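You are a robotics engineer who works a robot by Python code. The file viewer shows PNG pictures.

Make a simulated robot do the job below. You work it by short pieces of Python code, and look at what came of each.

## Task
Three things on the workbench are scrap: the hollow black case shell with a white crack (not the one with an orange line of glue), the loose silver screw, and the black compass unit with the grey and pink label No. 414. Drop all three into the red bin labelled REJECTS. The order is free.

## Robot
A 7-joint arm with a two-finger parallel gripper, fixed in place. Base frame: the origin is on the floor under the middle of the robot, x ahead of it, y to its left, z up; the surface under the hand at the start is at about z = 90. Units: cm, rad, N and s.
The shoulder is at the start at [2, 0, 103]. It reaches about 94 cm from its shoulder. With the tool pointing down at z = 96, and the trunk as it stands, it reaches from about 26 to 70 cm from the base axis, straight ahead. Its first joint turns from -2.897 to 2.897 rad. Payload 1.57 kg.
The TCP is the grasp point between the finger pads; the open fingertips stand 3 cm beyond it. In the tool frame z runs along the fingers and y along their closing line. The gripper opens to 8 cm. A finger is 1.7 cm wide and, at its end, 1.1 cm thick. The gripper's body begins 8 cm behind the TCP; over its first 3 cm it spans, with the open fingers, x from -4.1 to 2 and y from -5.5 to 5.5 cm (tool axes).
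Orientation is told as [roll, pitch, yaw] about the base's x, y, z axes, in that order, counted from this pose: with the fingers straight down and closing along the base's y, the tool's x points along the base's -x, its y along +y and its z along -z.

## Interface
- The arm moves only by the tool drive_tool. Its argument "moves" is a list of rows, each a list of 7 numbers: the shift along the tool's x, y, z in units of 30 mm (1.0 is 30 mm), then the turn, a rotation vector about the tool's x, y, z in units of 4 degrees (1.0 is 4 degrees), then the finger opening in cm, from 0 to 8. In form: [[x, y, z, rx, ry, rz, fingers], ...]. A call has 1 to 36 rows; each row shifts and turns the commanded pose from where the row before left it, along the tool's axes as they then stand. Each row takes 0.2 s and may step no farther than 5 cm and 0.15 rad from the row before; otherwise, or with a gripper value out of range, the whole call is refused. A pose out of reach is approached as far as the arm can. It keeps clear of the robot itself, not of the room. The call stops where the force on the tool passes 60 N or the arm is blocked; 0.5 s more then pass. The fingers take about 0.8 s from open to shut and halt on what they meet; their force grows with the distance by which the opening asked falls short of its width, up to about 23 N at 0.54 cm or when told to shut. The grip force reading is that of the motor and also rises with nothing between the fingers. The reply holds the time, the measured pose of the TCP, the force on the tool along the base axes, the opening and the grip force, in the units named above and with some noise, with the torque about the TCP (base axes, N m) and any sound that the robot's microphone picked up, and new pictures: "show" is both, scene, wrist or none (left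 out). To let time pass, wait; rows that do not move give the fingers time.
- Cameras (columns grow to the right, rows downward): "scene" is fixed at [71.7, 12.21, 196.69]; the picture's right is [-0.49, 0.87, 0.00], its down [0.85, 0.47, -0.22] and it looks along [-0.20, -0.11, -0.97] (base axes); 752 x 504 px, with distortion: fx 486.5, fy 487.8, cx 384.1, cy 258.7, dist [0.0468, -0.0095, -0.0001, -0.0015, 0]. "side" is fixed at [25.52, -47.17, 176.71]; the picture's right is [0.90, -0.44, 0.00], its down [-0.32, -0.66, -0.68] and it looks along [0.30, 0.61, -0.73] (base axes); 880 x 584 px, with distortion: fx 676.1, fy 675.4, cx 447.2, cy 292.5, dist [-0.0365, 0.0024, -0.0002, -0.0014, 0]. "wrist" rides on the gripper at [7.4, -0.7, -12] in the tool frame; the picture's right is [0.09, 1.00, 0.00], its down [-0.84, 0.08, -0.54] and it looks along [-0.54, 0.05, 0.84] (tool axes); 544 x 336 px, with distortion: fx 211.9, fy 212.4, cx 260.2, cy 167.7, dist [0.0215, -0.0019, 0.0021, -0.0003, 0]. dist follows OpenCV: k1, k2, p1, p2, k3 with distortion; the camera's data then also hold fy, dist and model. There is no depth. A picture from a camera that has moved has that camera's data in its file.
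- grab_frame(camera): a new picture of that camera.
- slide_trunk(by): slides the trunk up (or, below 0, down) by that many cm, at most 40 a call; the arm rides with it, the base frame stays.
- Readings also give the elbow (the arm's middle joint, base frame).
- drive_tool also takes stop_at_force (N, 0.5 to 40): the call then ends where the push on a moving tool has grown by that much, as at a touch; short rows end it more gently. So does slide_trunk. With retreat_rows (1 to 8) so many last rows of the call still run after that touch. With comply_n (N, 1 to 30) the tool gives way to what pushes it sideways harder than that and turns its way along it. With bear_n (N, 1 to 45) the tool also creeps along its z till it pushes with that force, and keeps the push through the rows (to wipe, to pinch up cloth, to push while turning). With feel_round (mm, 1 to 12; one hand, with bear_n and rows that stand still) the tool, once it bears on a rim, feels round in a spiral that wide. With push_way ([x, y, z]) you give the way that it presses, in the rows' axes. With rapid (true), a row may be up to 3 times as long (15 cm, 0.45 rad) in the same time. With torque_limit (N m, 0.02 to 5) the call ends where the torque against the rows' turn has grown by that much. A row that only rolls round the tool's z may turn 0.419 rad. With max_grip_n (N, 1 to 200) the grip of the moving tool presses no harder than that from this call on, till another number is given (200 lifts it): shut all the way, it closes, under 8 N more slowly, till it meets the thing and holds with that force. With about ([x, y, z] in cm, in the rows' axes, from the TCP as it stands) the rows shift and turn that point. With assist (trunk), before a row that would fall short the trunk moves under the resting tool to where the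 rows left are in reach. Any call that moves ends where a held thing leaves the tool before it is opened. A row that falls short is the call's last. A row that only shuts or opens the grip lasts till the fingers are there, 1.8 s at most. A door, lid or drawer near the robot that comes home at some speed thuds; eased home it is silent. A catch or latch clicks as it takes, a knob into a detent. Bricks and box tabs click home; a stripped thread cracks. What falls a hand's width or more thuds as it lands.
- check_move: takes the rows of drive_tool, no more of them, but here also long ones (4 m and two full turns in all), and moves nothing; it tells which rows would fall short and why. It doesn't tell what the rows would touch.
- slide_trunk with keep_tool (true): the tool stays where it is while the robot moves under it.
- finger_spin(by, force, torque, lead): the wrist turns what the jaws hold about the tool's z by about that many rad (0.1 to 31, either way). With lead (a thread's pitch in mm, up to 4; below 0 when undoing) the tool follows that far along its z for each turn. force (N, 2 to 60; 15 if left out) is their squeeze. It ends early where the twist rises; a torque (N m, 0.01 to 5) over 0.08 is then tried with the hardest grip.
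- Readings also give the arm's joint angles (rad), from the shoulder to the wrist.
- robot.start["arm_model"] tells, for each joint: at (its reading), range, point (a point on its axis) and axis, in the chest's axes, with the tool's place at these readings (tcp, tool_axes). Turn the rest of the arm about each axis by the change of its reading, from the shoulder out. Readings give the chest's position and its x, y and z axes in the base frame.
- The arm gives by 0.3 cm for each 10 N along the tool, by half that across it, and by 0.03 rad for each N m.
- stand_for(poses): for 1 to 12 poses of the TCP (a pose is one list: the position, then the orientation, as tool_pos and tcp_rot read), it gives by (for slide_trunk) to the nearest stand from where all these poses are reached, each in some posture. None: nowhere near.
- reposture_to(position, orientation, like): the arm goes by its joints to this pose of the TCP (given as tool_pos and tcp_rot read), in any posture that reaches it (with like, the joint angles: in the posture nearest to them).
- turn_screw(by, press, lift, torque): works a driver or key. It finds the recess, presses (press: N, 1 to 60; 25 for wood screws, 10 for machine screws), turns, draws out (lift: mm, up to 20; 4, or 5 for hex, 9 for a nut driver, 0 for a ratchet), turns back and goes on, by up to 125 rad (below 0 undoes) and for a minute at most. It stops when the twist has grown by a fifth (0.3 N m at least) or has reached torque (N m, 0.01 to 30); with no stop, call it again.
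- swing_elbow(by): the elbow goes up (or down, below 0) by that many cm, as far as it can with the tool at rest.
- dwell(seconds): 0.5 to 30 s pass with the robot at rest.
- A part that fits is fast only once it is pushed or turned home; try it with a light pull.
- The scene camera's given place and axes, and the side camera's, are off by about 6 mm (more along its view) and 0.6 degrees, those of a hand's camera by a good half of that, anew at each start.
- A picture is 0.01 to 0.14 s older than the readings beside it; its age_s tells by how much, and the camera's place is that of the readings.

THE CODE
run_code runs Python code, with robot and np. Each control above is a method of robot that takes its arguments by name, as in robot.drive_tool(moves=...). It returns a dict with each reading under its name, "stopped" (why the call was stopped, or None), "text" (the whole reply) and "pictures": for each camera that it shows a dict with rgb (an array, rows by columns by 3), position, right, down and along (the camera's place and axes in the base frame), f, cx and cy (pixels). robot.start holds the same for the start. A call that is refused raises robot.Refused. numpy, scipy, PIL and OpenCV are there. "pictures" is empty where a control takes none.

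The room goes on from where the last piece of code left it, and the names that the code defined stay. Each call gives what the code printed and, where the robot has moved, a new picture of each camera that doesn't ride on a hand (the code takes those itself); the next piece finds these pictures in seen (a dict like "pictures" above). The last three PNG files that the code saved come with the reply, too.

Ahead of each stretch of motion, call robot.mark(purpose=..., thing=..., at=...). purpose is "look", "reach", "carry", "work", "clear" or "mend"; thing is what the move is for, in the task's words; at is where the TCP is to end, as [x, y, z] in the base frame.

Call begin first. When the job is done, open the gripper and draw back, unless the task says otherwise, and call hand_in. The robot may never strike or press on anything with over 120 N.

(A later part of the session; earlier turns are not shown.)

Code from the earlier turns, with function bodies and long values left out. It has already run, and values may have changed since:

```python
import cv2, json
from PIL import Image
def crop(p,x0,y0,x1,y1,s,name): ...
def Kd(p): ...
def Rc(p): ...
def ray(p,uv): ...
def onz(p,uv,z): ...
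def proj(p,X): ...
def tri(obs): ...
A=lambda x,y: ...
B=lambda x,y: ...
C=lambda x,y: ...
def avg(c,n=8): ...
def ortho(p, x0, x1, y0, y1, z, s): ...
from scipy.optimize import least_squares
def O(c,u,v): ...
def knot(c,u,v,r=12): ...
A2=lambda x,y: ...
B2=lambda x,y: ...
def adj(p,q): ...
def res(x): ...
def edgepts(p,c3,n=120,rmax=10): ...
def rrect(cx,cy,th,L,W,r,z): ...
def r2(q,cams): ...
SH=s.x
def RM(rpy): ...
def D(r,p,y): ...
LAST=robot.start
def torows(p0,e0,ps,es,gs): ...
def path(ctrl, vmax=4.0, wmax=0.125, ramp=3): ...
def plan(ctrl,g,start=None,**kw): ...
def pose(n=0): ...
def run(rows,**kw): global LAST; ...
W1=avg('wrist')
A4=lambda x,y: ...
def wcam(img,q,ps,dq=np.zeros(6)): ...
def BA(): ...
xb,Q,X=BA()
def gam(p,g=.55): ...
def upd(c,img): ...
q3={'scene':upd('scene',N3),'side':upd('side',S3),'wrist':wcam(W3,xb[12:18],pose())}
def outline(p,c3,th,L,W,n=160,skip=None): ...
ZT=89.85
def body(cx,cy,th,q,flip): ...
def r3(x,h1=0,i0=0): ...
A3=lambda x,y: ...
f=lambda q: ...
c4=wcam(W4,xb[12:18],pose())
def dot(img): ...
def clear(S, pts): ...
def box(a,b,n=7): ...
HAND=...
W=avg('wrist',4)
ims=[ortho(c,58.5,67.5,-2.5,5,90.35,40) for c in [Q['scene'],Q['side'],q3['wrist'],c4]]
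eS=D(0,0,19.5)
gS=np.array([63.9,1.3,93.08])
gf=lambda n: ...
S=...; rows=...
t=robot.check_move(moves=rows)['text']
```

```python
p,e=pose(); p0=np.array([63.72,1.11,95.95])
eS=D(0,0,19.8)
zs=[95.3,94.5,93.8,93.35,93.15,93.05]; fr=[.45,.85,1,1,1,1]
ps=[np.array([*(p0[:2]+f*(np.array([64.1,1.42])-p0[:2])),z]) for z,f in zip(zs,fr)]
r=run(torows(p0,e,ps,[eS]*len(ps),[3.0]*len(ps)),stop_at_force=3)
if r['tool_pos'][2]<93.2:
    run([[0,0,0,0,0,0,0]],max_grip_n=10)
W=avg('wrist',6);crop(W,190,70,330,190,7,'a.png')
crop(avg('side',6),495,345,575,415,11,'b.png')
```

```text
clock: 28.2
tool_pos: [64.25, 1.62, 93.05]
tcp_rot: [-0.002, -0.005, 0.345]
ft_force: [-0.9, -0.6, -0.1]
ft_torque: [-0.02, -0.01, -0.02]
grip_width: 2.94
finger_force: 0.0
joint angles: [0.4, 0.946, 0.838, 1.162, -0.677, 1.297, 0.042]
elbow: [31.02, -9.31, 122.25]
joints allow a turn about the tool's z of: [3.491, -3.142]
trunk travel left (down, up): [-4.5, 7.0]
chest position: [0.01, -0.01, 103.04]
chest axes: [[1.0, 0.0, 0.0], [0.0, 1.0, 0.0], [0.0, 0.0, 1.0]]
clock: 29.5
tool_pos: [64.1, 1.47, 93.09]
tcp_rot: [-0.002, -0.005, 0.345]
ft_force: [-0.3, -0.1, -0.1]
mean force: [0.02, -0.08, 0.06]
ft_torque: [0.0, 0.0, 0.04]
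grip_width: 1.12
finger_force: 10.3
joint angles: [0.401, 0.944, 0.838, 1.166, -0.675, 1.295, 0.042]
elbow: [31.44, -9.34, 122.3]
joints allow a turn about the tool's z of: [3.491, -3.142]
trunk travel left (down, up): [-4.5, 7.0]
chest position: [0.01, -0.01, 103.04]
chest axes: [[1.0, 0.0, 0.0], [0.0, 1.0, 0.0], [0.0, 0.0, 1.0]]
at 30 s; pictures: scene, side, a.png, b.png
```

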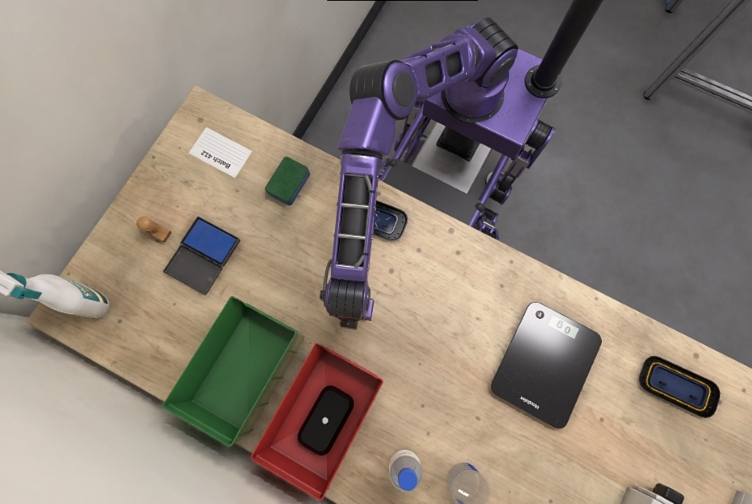

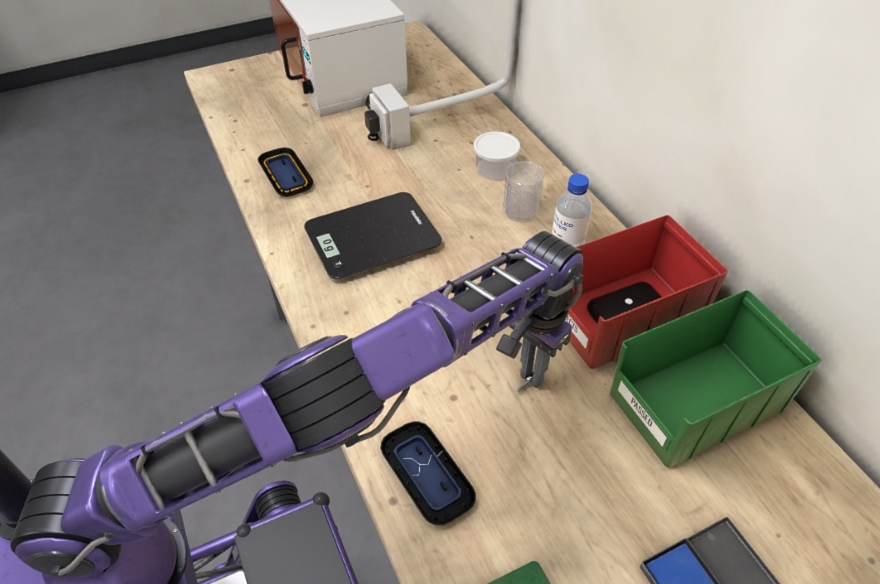

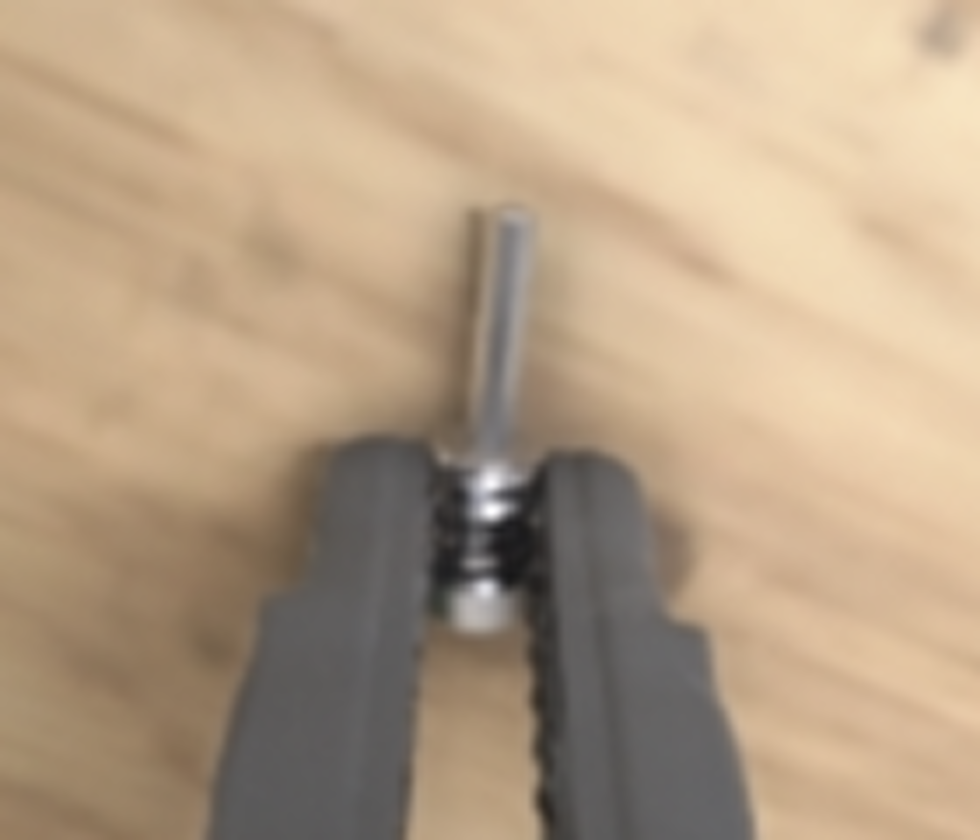

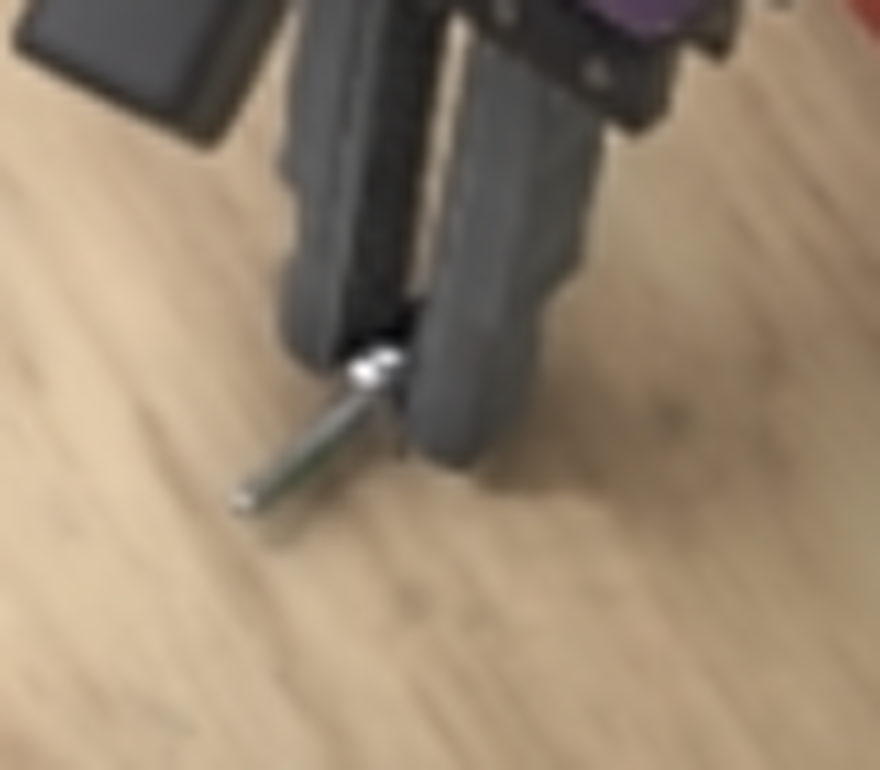

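```python
print(tri([(Q['scene'],(324.7,420.7)),(Q['side'],(628,301))]))
st=[64.12,1.47,93.07,*D(0,-.1,19.8)]
eB2=D(0,-24,19.8); tB2=np.array([77.3,6.1,97.0])
rows,S=plan([[64.6,1.8,100,*D(0,-4,19.8)],[70,5.3,106,*D(0,-19,19.8)],[76.8,6.1,104,*D(0,-27,19.8)],[*tB2,*eB2]],0,start=st,vmax=2.4,wmax=.06)
HN=np.vstack([box([-.9,-2.8,-8],[.9,2.8,3]),HAND[343:]]); SC=box([-1.4,-.6,2],[3.5,.6,3.1])
print(len(rows),clear(S,HN),clear(S,SC));t=robot.check_move(moves=rows)['text'];print(t)
if 'every row' in t and min(clear(S,HN))>1 and min(clear(S,SC))>.5:
    robot.mark(purpose='carry',thing='loose silver screw',at=tB2.tolist())
    run(rows)
    W=avg('wrist',4);crop(W,0,0,544,336,2,'a.png')
    crop(avg('side',3),440,130,760,400,3,'b.png')
```

```text
(array([86.04,  6.83, 92.14]), [[0.3, -0.2], [0.4, -0.0]])
15 [1.1, 1.0, 3.1, 14.4, 3.5] [0.3, 5.0, 5.1, 14.7, 2.3]
every row is in reach
at 30 s; pictures: scene, side
```

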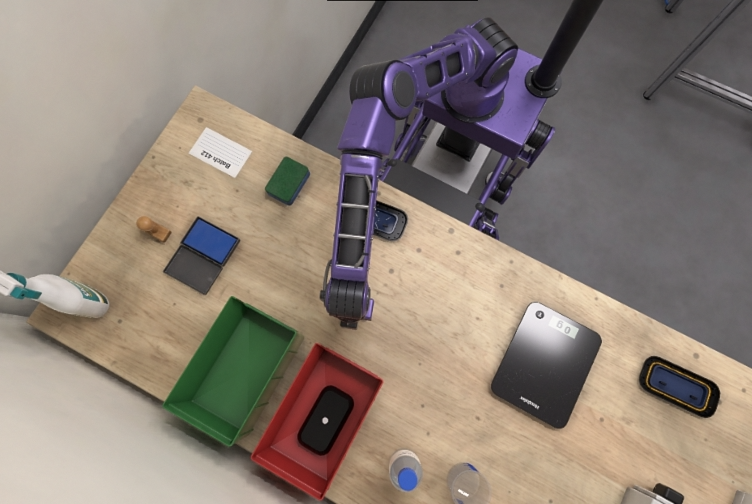

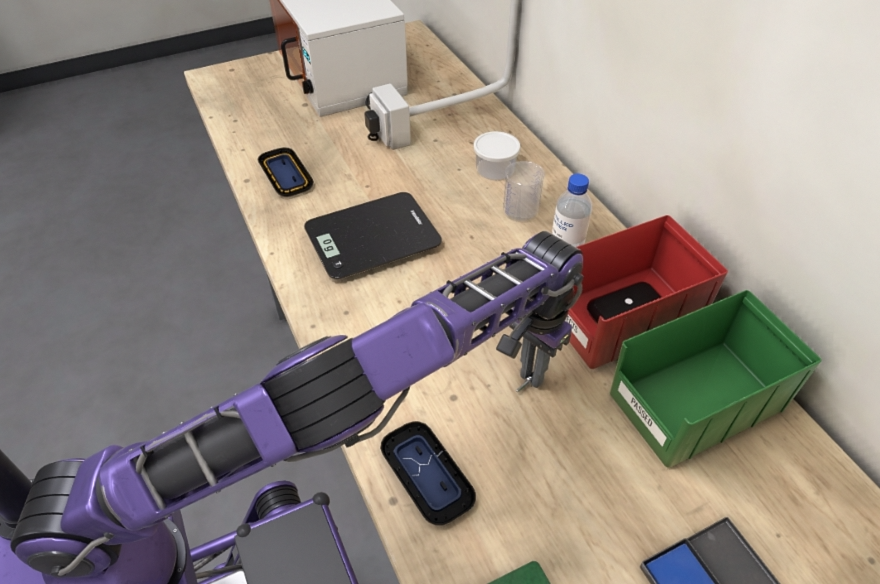

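```python
eB2=D(0,-26,12); tB2=np.array([77.9,6.6,97.0])
rows,S=plan([[64.3,1.9,100.5,*D(0,-4,19)],[70,6.2,107,*D(0,-20,14)],[78.3,6.6,104.5,*D(0,-31,12)],[*tB2,*eB2]],0,start=st,vmax=2.4,wmax=.06)
print(len(rows),clear(S,HN),clear(S,SC));t=robot.check_move(moves=rows)['text'];print(t)
if 'every row' in t and min(clear(S,HN))>1 and min(clear(S,SC))>.9:
    robot.mark(purpose='carry',thing='loose silver screw',at=tB2.tolist())
    run(rows)
    W=avg('wrist',4);crop(W,0,0,544,336,2,'a.png')
    crop(avg('side',3),440,130,760,400,3,'b.png')
```

```text
17 [2.1, 1.0, 2.1, 14.0, 3.5] [1.4, 5.9, 4.9, 13.9, 2.3]
every row is in reach
at 30 s; pictures: scene, side
```

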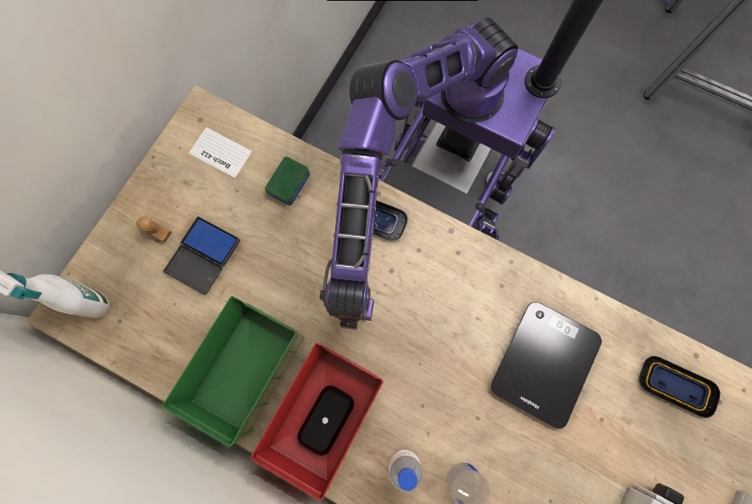

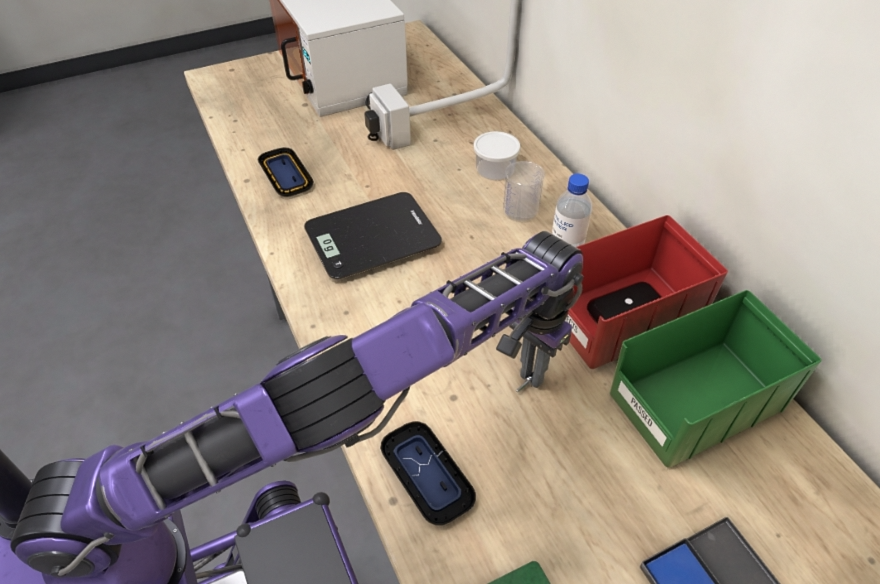

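```python
eB2=D(0,-26,5); tB2=np.array([77.9,6.6,97.1])
rows,S=plan([[64.3,1.9,100.5,*D(0,-4,18)],[70,6.2,107,*D(0,-20,8)],[78.3,6.6,104.5,*D(0,-31,5)],[*tB2,*eB2]],0,start=st,vmax=2.4,wmax=.06)
print(len(rows),clear(S,HN),clear(S,SC));t=robot.check_move(moves=rows)['text'];print(t)
if 'every row' in t and min(clear(S,HN))>=1 and min(clear(S,SC))>.9:
    robot.mark(purpose='carry',thing='loose silver screw',at=tB2.tolist())
    run(rows)
    W=avg('wrist',4);crop(W,0,0,544,336,2,'a.png')
    crop(avg('side',3),440,130,760,400,3,'b.png')
```

```text
17 [2.4, 1.5, 1.6, 14.3, 3.6] [1.4, 5.7, 5.2, 14.0, 2.4]
every row is in reach
clock: 33.4
tool_pos: [77.92, 6.58, 97.14]
tcp_rot: [-0.002, -0.454, 0.092]
ft_force: [-0.1, -0.5, 0.3]
ft_torque: [0.01, -0.02, -0.01]
grip_width: 1.14
finger_force: 9.6
joint angles: [0.208, 1.047, 0.782, 0.84, -0.798, 1.011, 0.304]
elbow: [34.49, -4.32, 118.67]
joints allow a turn about the tool's z of: [2.967, -3.316]
trunk travel left (down, up): [-4.5, 7.0]
chest position: [0.0, -0.01, 103.02]
chest axes: [[1.0, 0.0, 0.0001], [0.0, 1.0, 0.0], [-0.0001, 0.0, 1.0]]
at 33 s; pictures: scene, side, a.png, b.png
```

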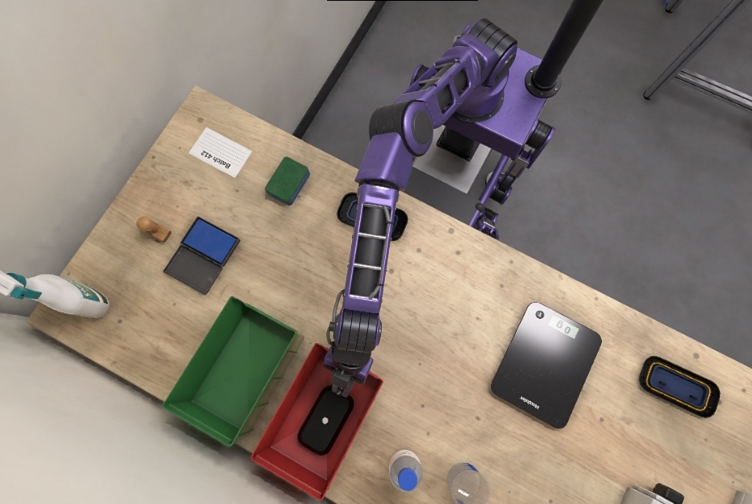

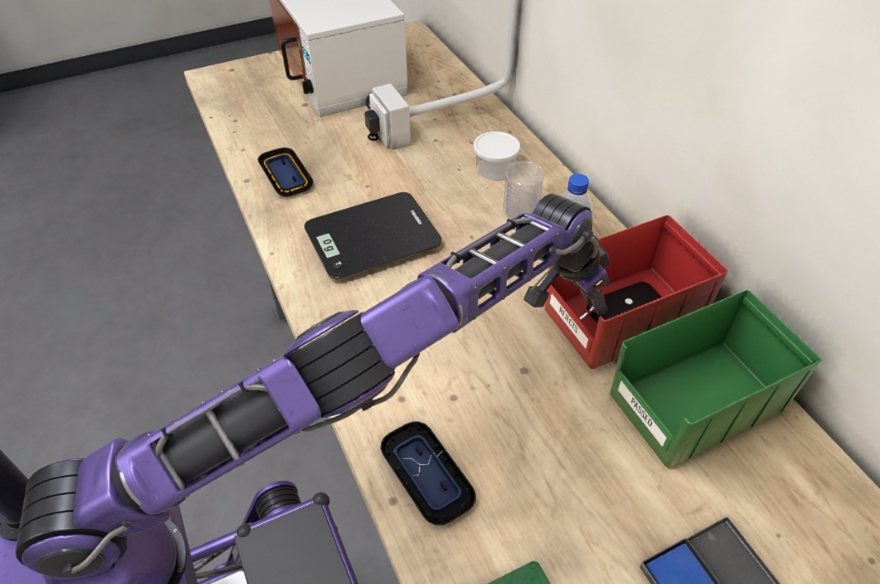

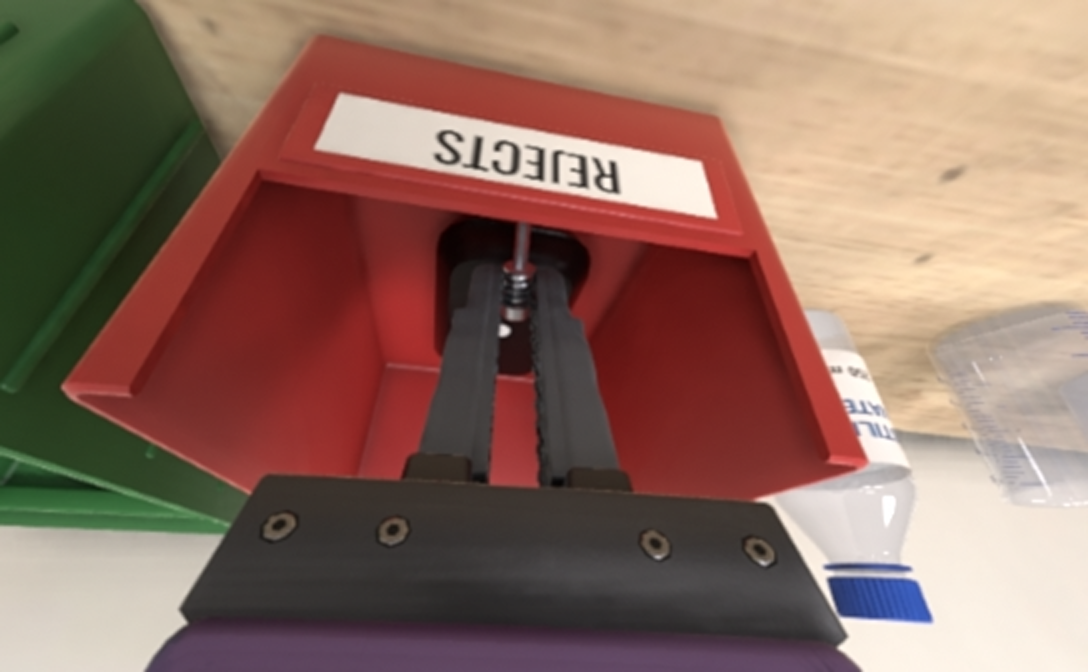

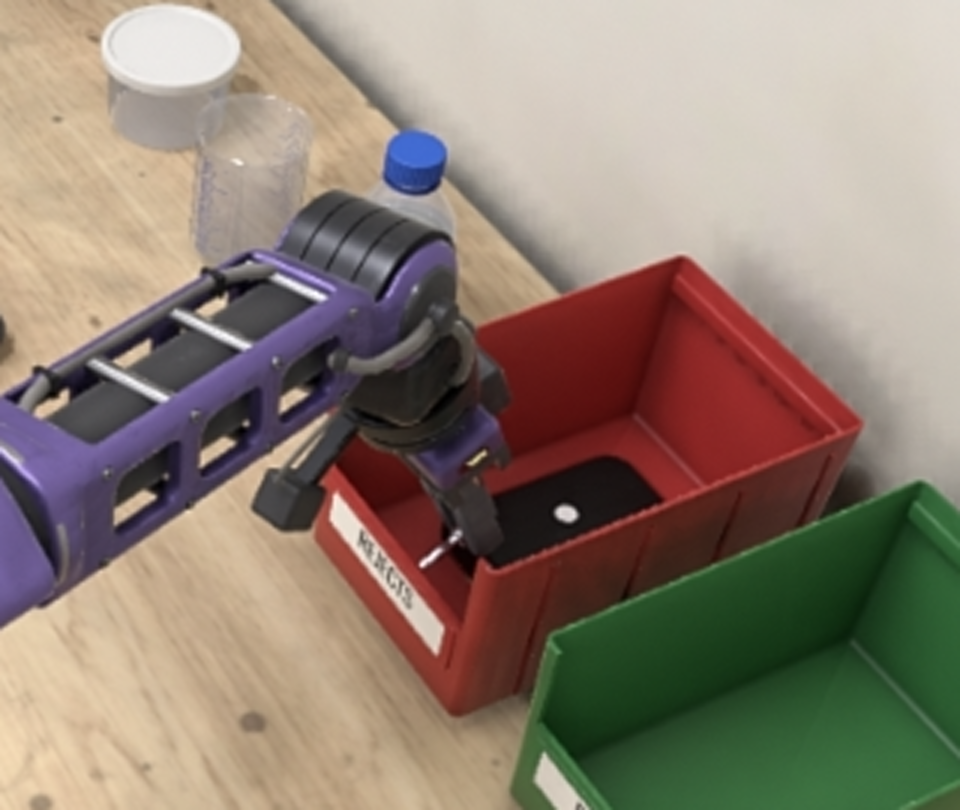

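```python
robot.mark(purpose='clear',thing='loose silver screw',at=list(LAST['tool_pos']))
run([[0,0,0,0,0,0,3.0]])
crop(avg('side',3),520,220,720,380,5,'a.png')
obs=[(Q[c],outline(Q[c],[43.05,-6.03,91],np.radians(97.6),15.8,7.6)) for c in ['scene','side','wrist','w1']]
print([len(e_) for _,e_ in obs])
def r4(x,i0):
    b=np.r_[rrect(*x[:6],ZT+x[6]),rrect(*x[:3],x[3]-2*i0,x[4]-2*i0,x[5]-i0,ZT)];r=[]
    for cam,E_ in obs:
        h=cv2.convexHull(proj(cam,b).astype(np.float32)); r+=[cv2.pointPolygonTest(h,(float(u),float(v)),True) for u,v in E_]
    return np.array(r)
for i0 in [0,.2,.4,.7]:
    s=least_squares(r4,SH,args=(i0,),diff_step=1e-3,loss='soft_l1',f_scale=.3);print(i0,s.x,np.degrees(s.x[2]),s.cost)
crop(gam(W1,.45),0,0,180,130,7,'b.png')
Image.fromarray(gam({'rgb':np.vstack([ortho(Q[c],37,49,-15,3,90.6,45) for c in ['side','wrist','w1']])},.45)['rgb']).save('c.png')
```

```text
clock: 33.9
tool_pos: [77.92, 6.58, 97.14]
tcp_rot: [-0.002, -0.454, 0.092]
ft_force: [0.0, -0.2, -0.5]
mean force: [0.3, -0.02, -0.37]
ft_torque: [0.02, 0.03, 0.0]
grip_width: 3.0
finger_force: 0.0
joint angles: [0.208, 1.047, 0.782, 0.84, -0.798, 1.011, 0.305]
elbow: [34.49, -4.32, 118.67]
joints allow a turn about the tool's z of: [2.967, -3.316]
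trunk travel left (down, up): [-4.5, 7.0]
chest position: [0.01, -0.01, 103.02]
chest axes: [[1.0, 0.0, 0.0], [0.0, 1.0, 0.0], [0.0, 0.0, 1.0]]
[160, 160, 160, 75]
0 [43.05 -5.98  1.7  15.75  7.54  2.32  1.13] 97.24387744183844 45.661994368658426
0.2 [43.04 -5.95  1.7  15.91  7.79  2.56  0.99] 97.1581647040917 25.36455028107272
0.4 [43.05 -5.94  1.7  16.01  7.82  2.6   0.95] 97.16496928560852 29.94253733208629
0.7 [43.05 -5.94  1.7  16.    7.83  2.58  0.93] 97.2036261083341 36.16145486874652
at 34 s; pictures: scene, side, a.png, b.png, c.png
```

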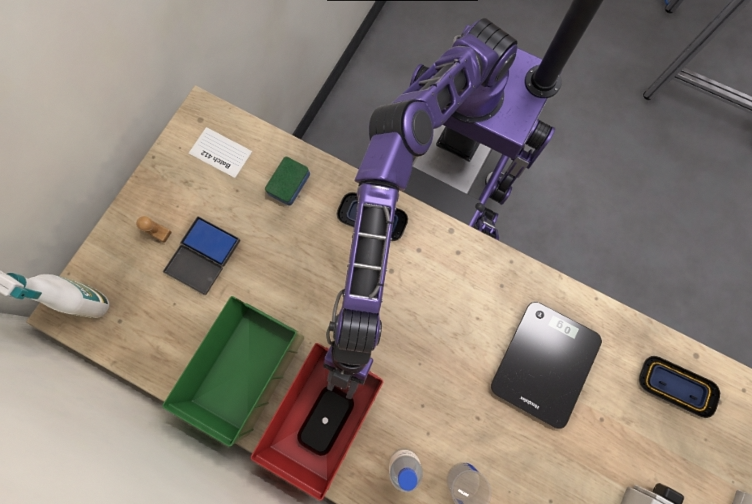

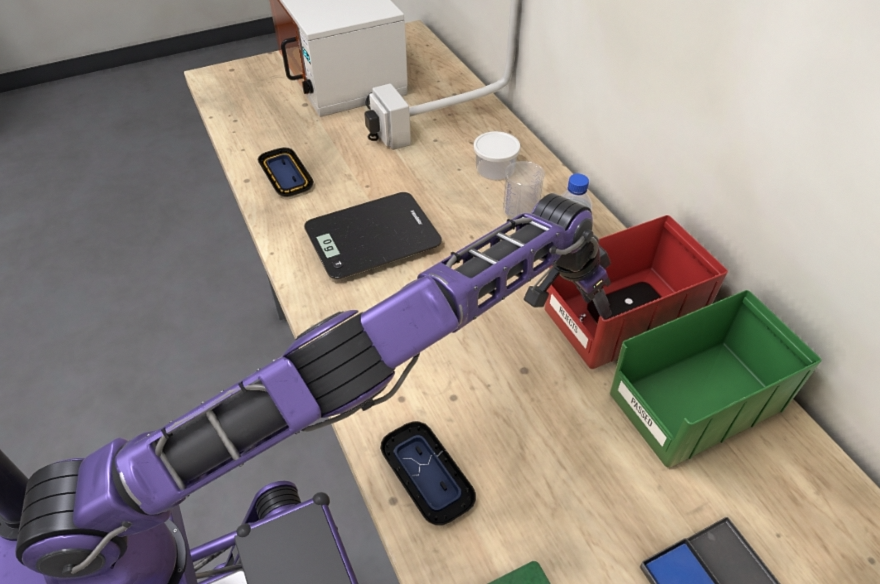

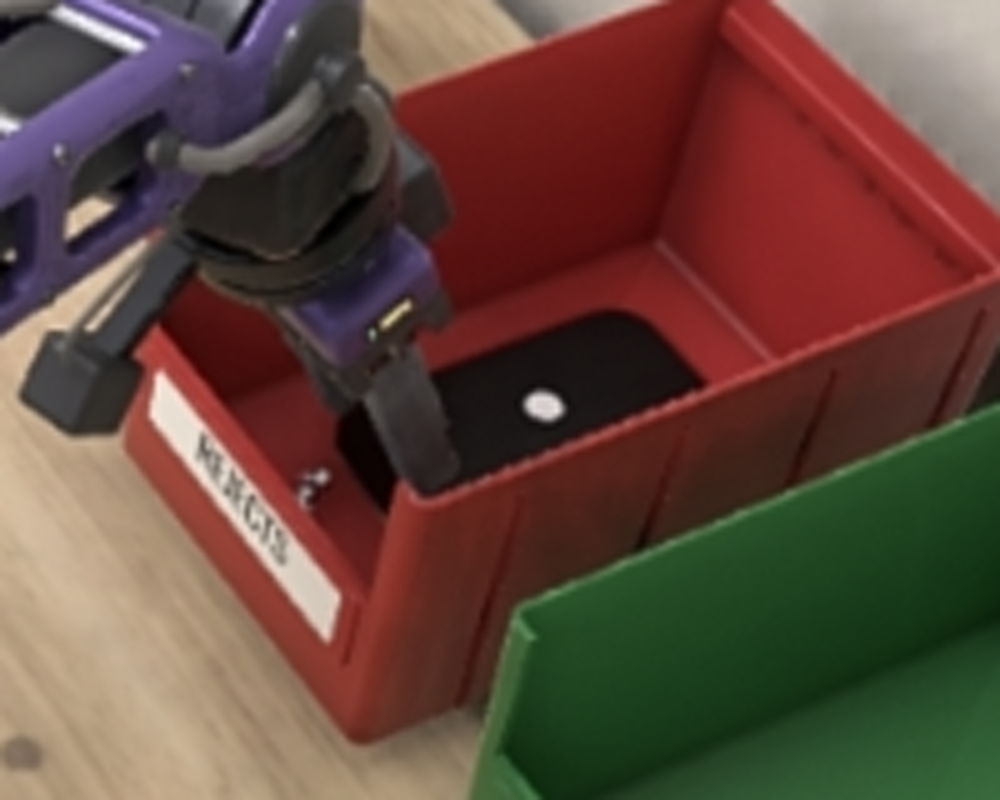

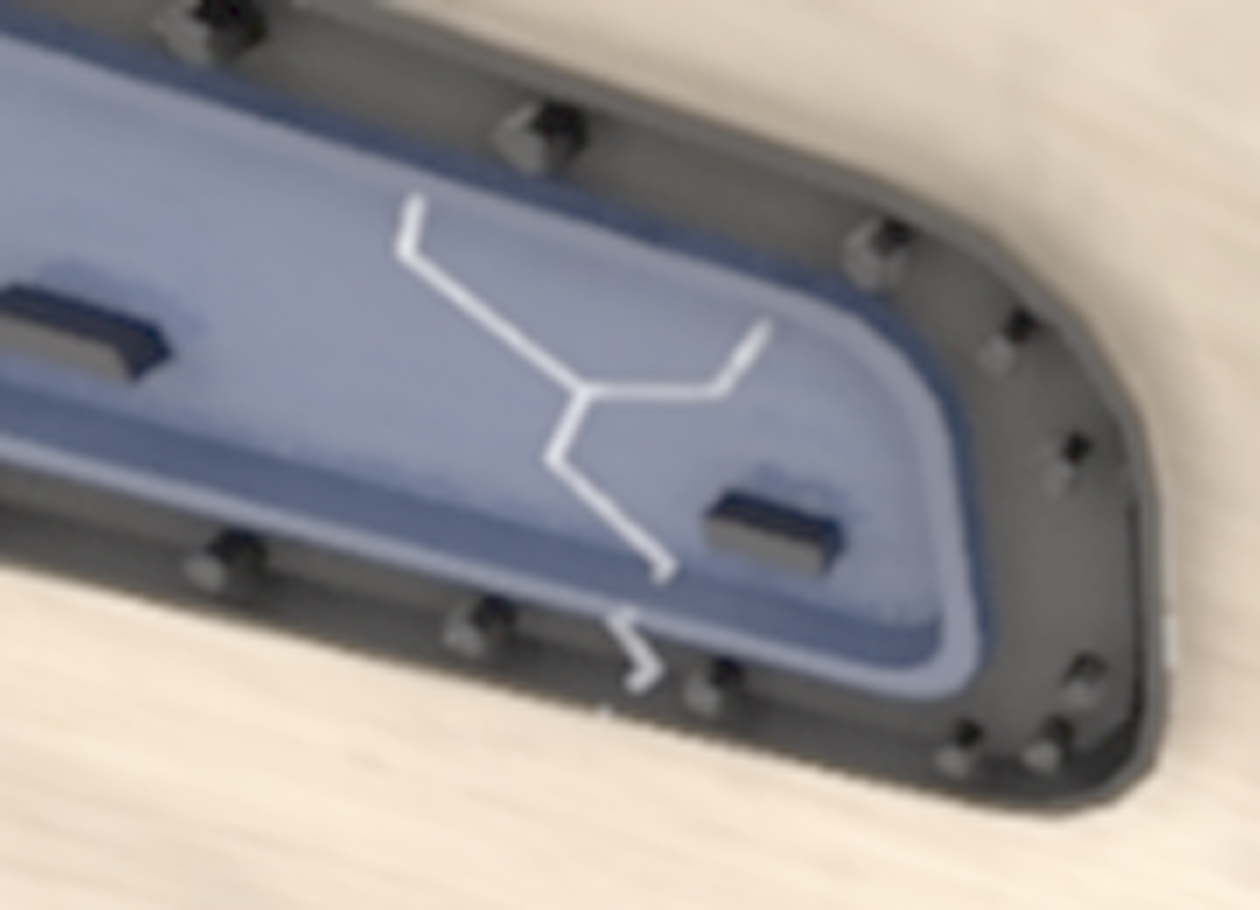

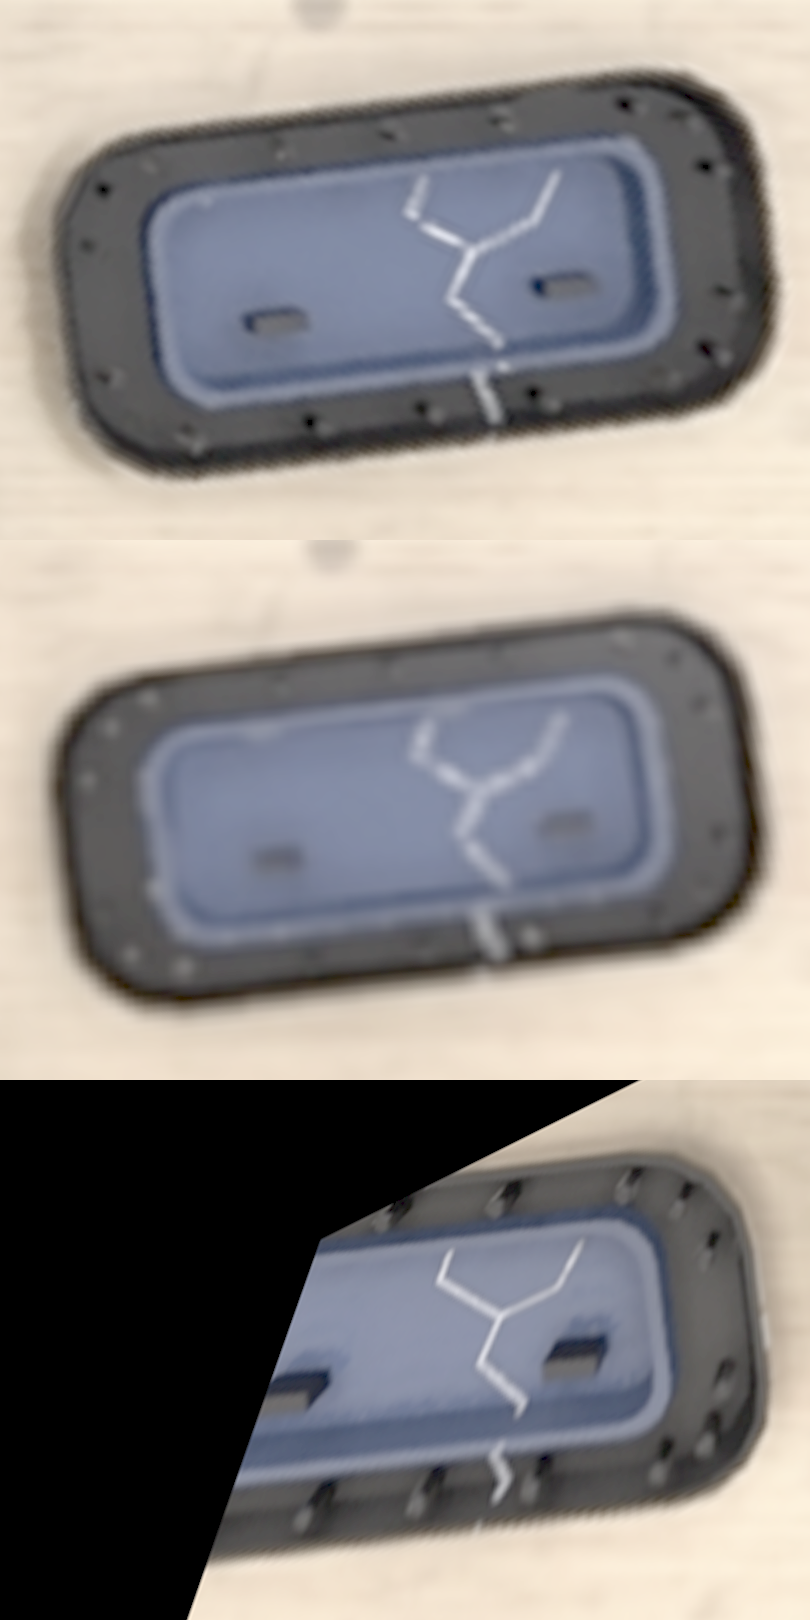

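```python
eH=D(0,0,-82.8); gH=np.array([40.05,-6.33,93.25])
st=[*tB2,*eB2]
gf=lambda n:np.interp(np.arange(n),[0,4,6],[3,3,3.6])
rows,S=plan([[75.5,6.5,106,*D(0,-25,2)],[62,3,107,*D(0,-12,-28)],[40.8,-6.2,103.5,*D(0,0,-80)],[gH[0],gH[1],96.3,*eH]],gf,start=st,vmax=3.8,wmax=.125)
HN=np.vstack([box([-.9,-3.4,-8],[.9,3.4,3]),HAND[343:]])
print(len(rows),clear(S,HN));t=robot.check_move(moves=rows)['text'];print(t)
if 'every row' in t and min(clear(S,HN))>=1:
    robot.mark(purpose='reach',thing='hollow black case shell with a white crack',at=gH.tolist())
    run(rows)
    W7=avg('wrist',8);c7=wcam(W7,xb[12:18],pose());crop(gam(W7,.6),160,10,400,230,5,'a.png')
    Image.fromarray(gam({'rgb':ortho(c7,37,49,-15,3,90.75,60)},.5)['rgb']).save('b.png')
    crop(avg('scene',4),240,335,400,504,6,'c.png')
```

```text
18 [2.4, 2.2, 2.3, 14.6, 4.5]
every row is in reach
clock: 37.9
tool_pos: [40.14, -6.32, 96.38]
tcp_rot: [-0.002, 0.002, -1.444]
ft_force: [0.1, 0.5, 0.3]
ft_torque: [-0.02, 0.01, 0.01]
grip_width: 3.61
finger_force: 0.1
joint angles: [0.71, 0.187, 0.599, 2.093, -0.134, 0.899, 1.408]
elbow: [10.63, -4.92, 138.08]
joints allow a turn about the tool's z of: [1.571, -5.236]
trunk travel left (down, up): [-4.5, 7.0]
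chest position: [0.01, -0.01, 103.01]
chest axes: [[1.0, 0.0, 0.0], [0.0, 1.0, 0.0], [0.0, 0.0, 1.0]]
at 38 s; pictures: scene, side, a.png, b.png, c.png
```

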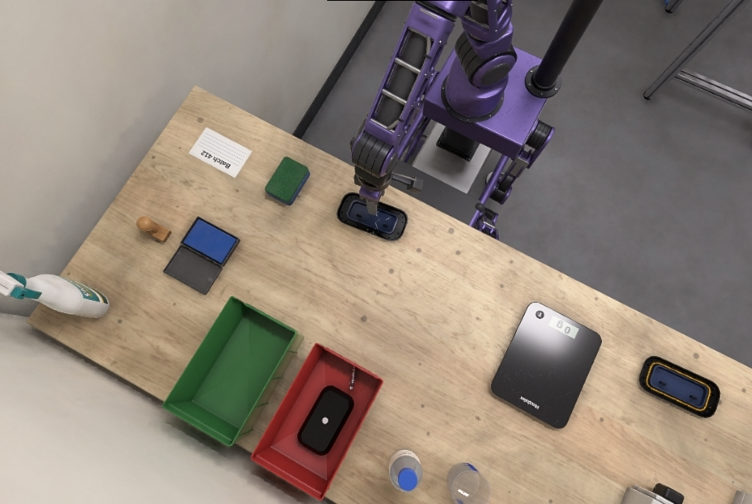

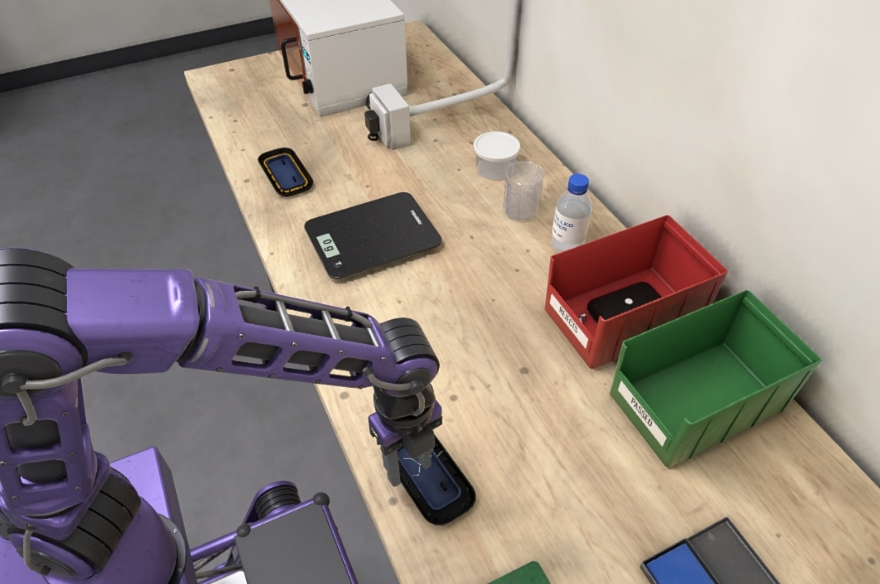

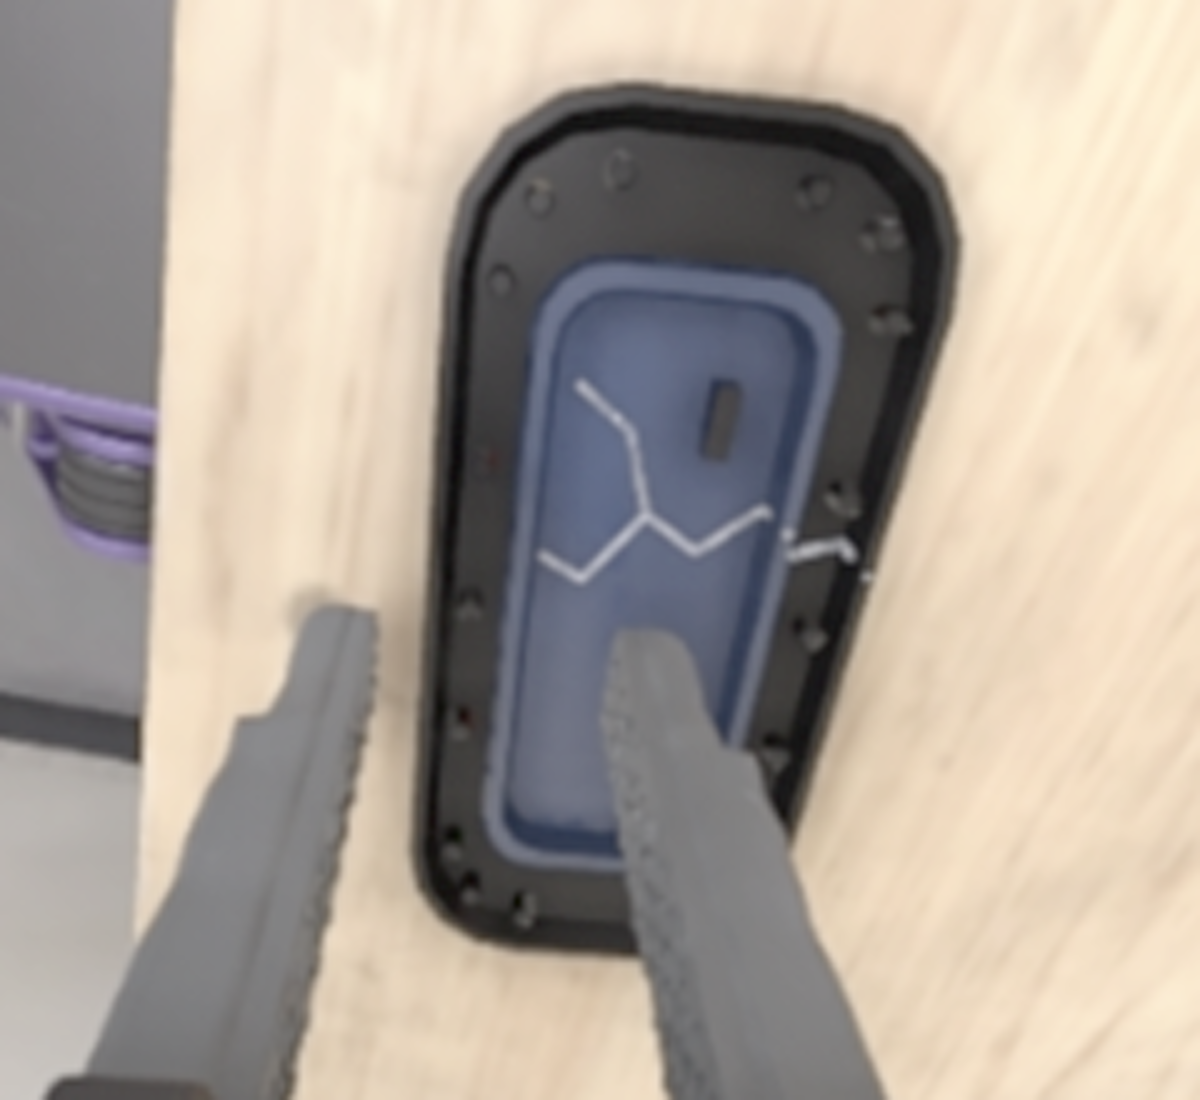

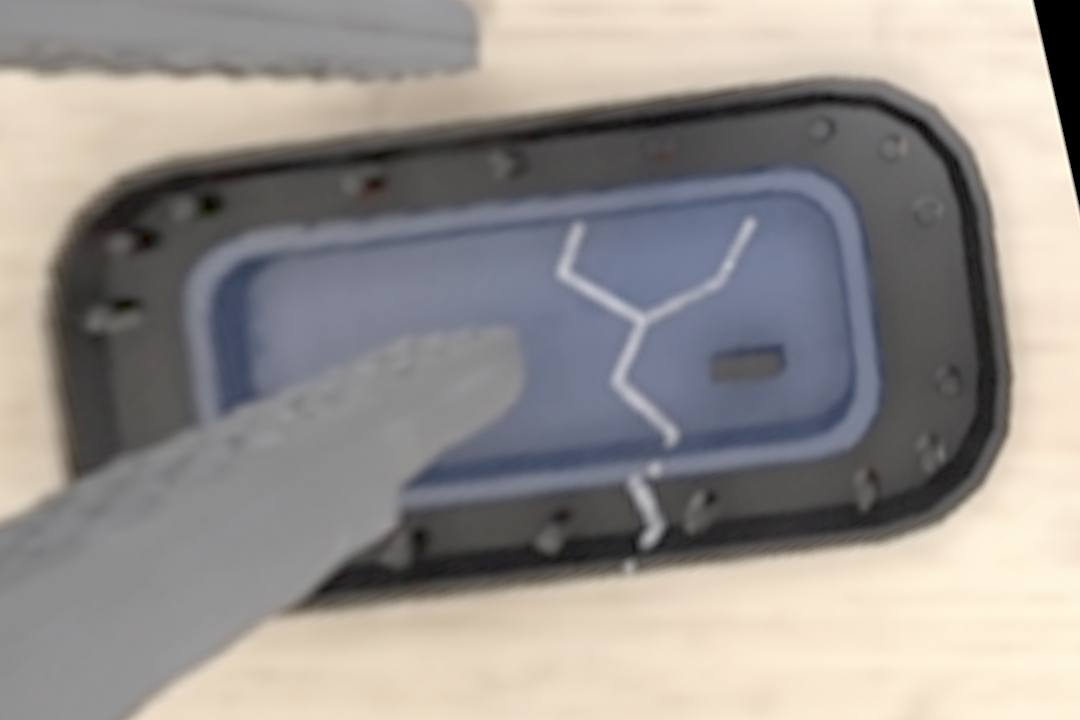

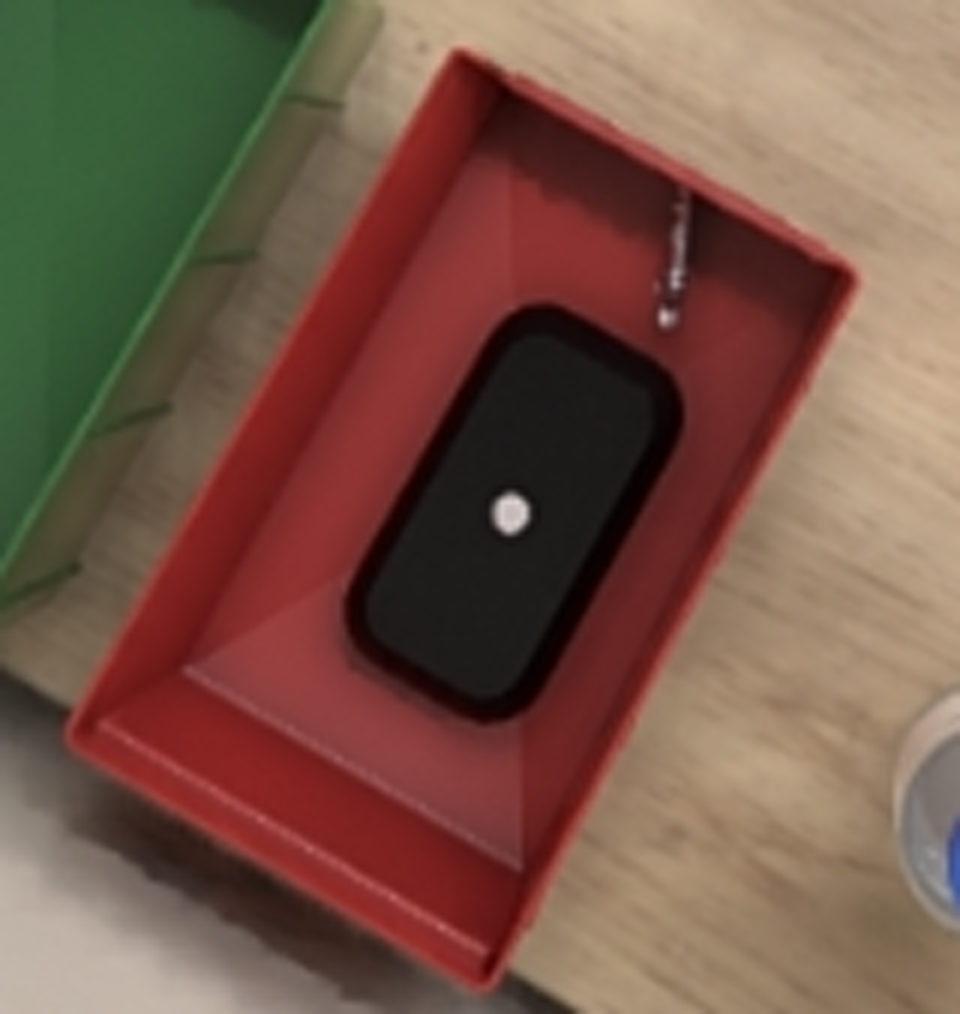

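```python
p,e=pose(); p0=np.array([40.1,-6.32,96.34])
zs=[95.7,94.9,94.15,93.65,93.38,93.23,93.13]; fr=[.45,.85,1,1,1,1,1]
ps=[np.array([*(p0[:2]+f*(np.array([39.88,-6.48])-p0[:2])),z]) for z,f in zip(zs,fr)]
r=run(torows(p0,e,ps,[eH]*len(ps),[3.6]*len(ps)),stop_at_force=2.5)
if r['tool_pos'][2]<93.33:
    run([[0,0,0,0,0,0,0]],max_grip_n=14)
Wa=avg('wrist',6);crop(gam(Wa,.6),160,10,400,240,4,'a.png')
crop(gam(avg('side',6),.6),360,420,490,535,8,'b.png')
```

```text
clock: 40.2
tool_pos: [39.9, -6.5, 93.06]
tcp_rot: [0.0, 0.0, -1.442]
ft_force: [0.1, 0.5, 0.5]
ft_torque: [-0.01, 0.0, -0.04]
grip_width: 3.62
finger_force: 0.1
joint angles: [0.686, 0.241, 0.574, 2.138, -0.182, 0.81, 1.445]
elbow: [12.06, -5.87, 137.22]
joints allow a turn about the tool's z of: [1.745, -5.236]
trunk travel left (down, up): [-4.6, 6.9]
chest position: [0.01, -0.01, 103.01]
chest axes: [[1.0, 0.0, 0.0], [0.0, 1.0, 0.0], [0.0, 0.0, 1.0]]
stopped in row 7: the force on the tool changed by as much as was asked; the commanded pose now lies on the row's line, as far along as the tool got
clock: 41.4
tool_pos: [39.9, -6.5, 93.06]
tcp_rot: [0.0, 0.0, -1.442]
ft_force: [-0.2, -1.1, 0.4]
mean force: [0.19, 0.06, 0.04]
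ft_torque: [-0.02, 0.01, 0.02]
grip_width: 1.78
finger_force: 11.9
joint angles: [0.686, 0.241, 0.574, 2.138, -0.182, 0.808, 1.445]
elbow: [12.06, -5.87, 137.22]
joints allow a turn about the tool's z of: [1.745, -5.236]
trunk travel left (down, up): [-4.6, 6.9]
chest position: [0.01, -0.01, 103.01]
chest axes: [[1.0, 0.0, 0.0], [0.0, 1.0, 0.0], [0.0, 0.0, 1.0]]
at 41 s; pictures: scene, side, a.png, b.png
```

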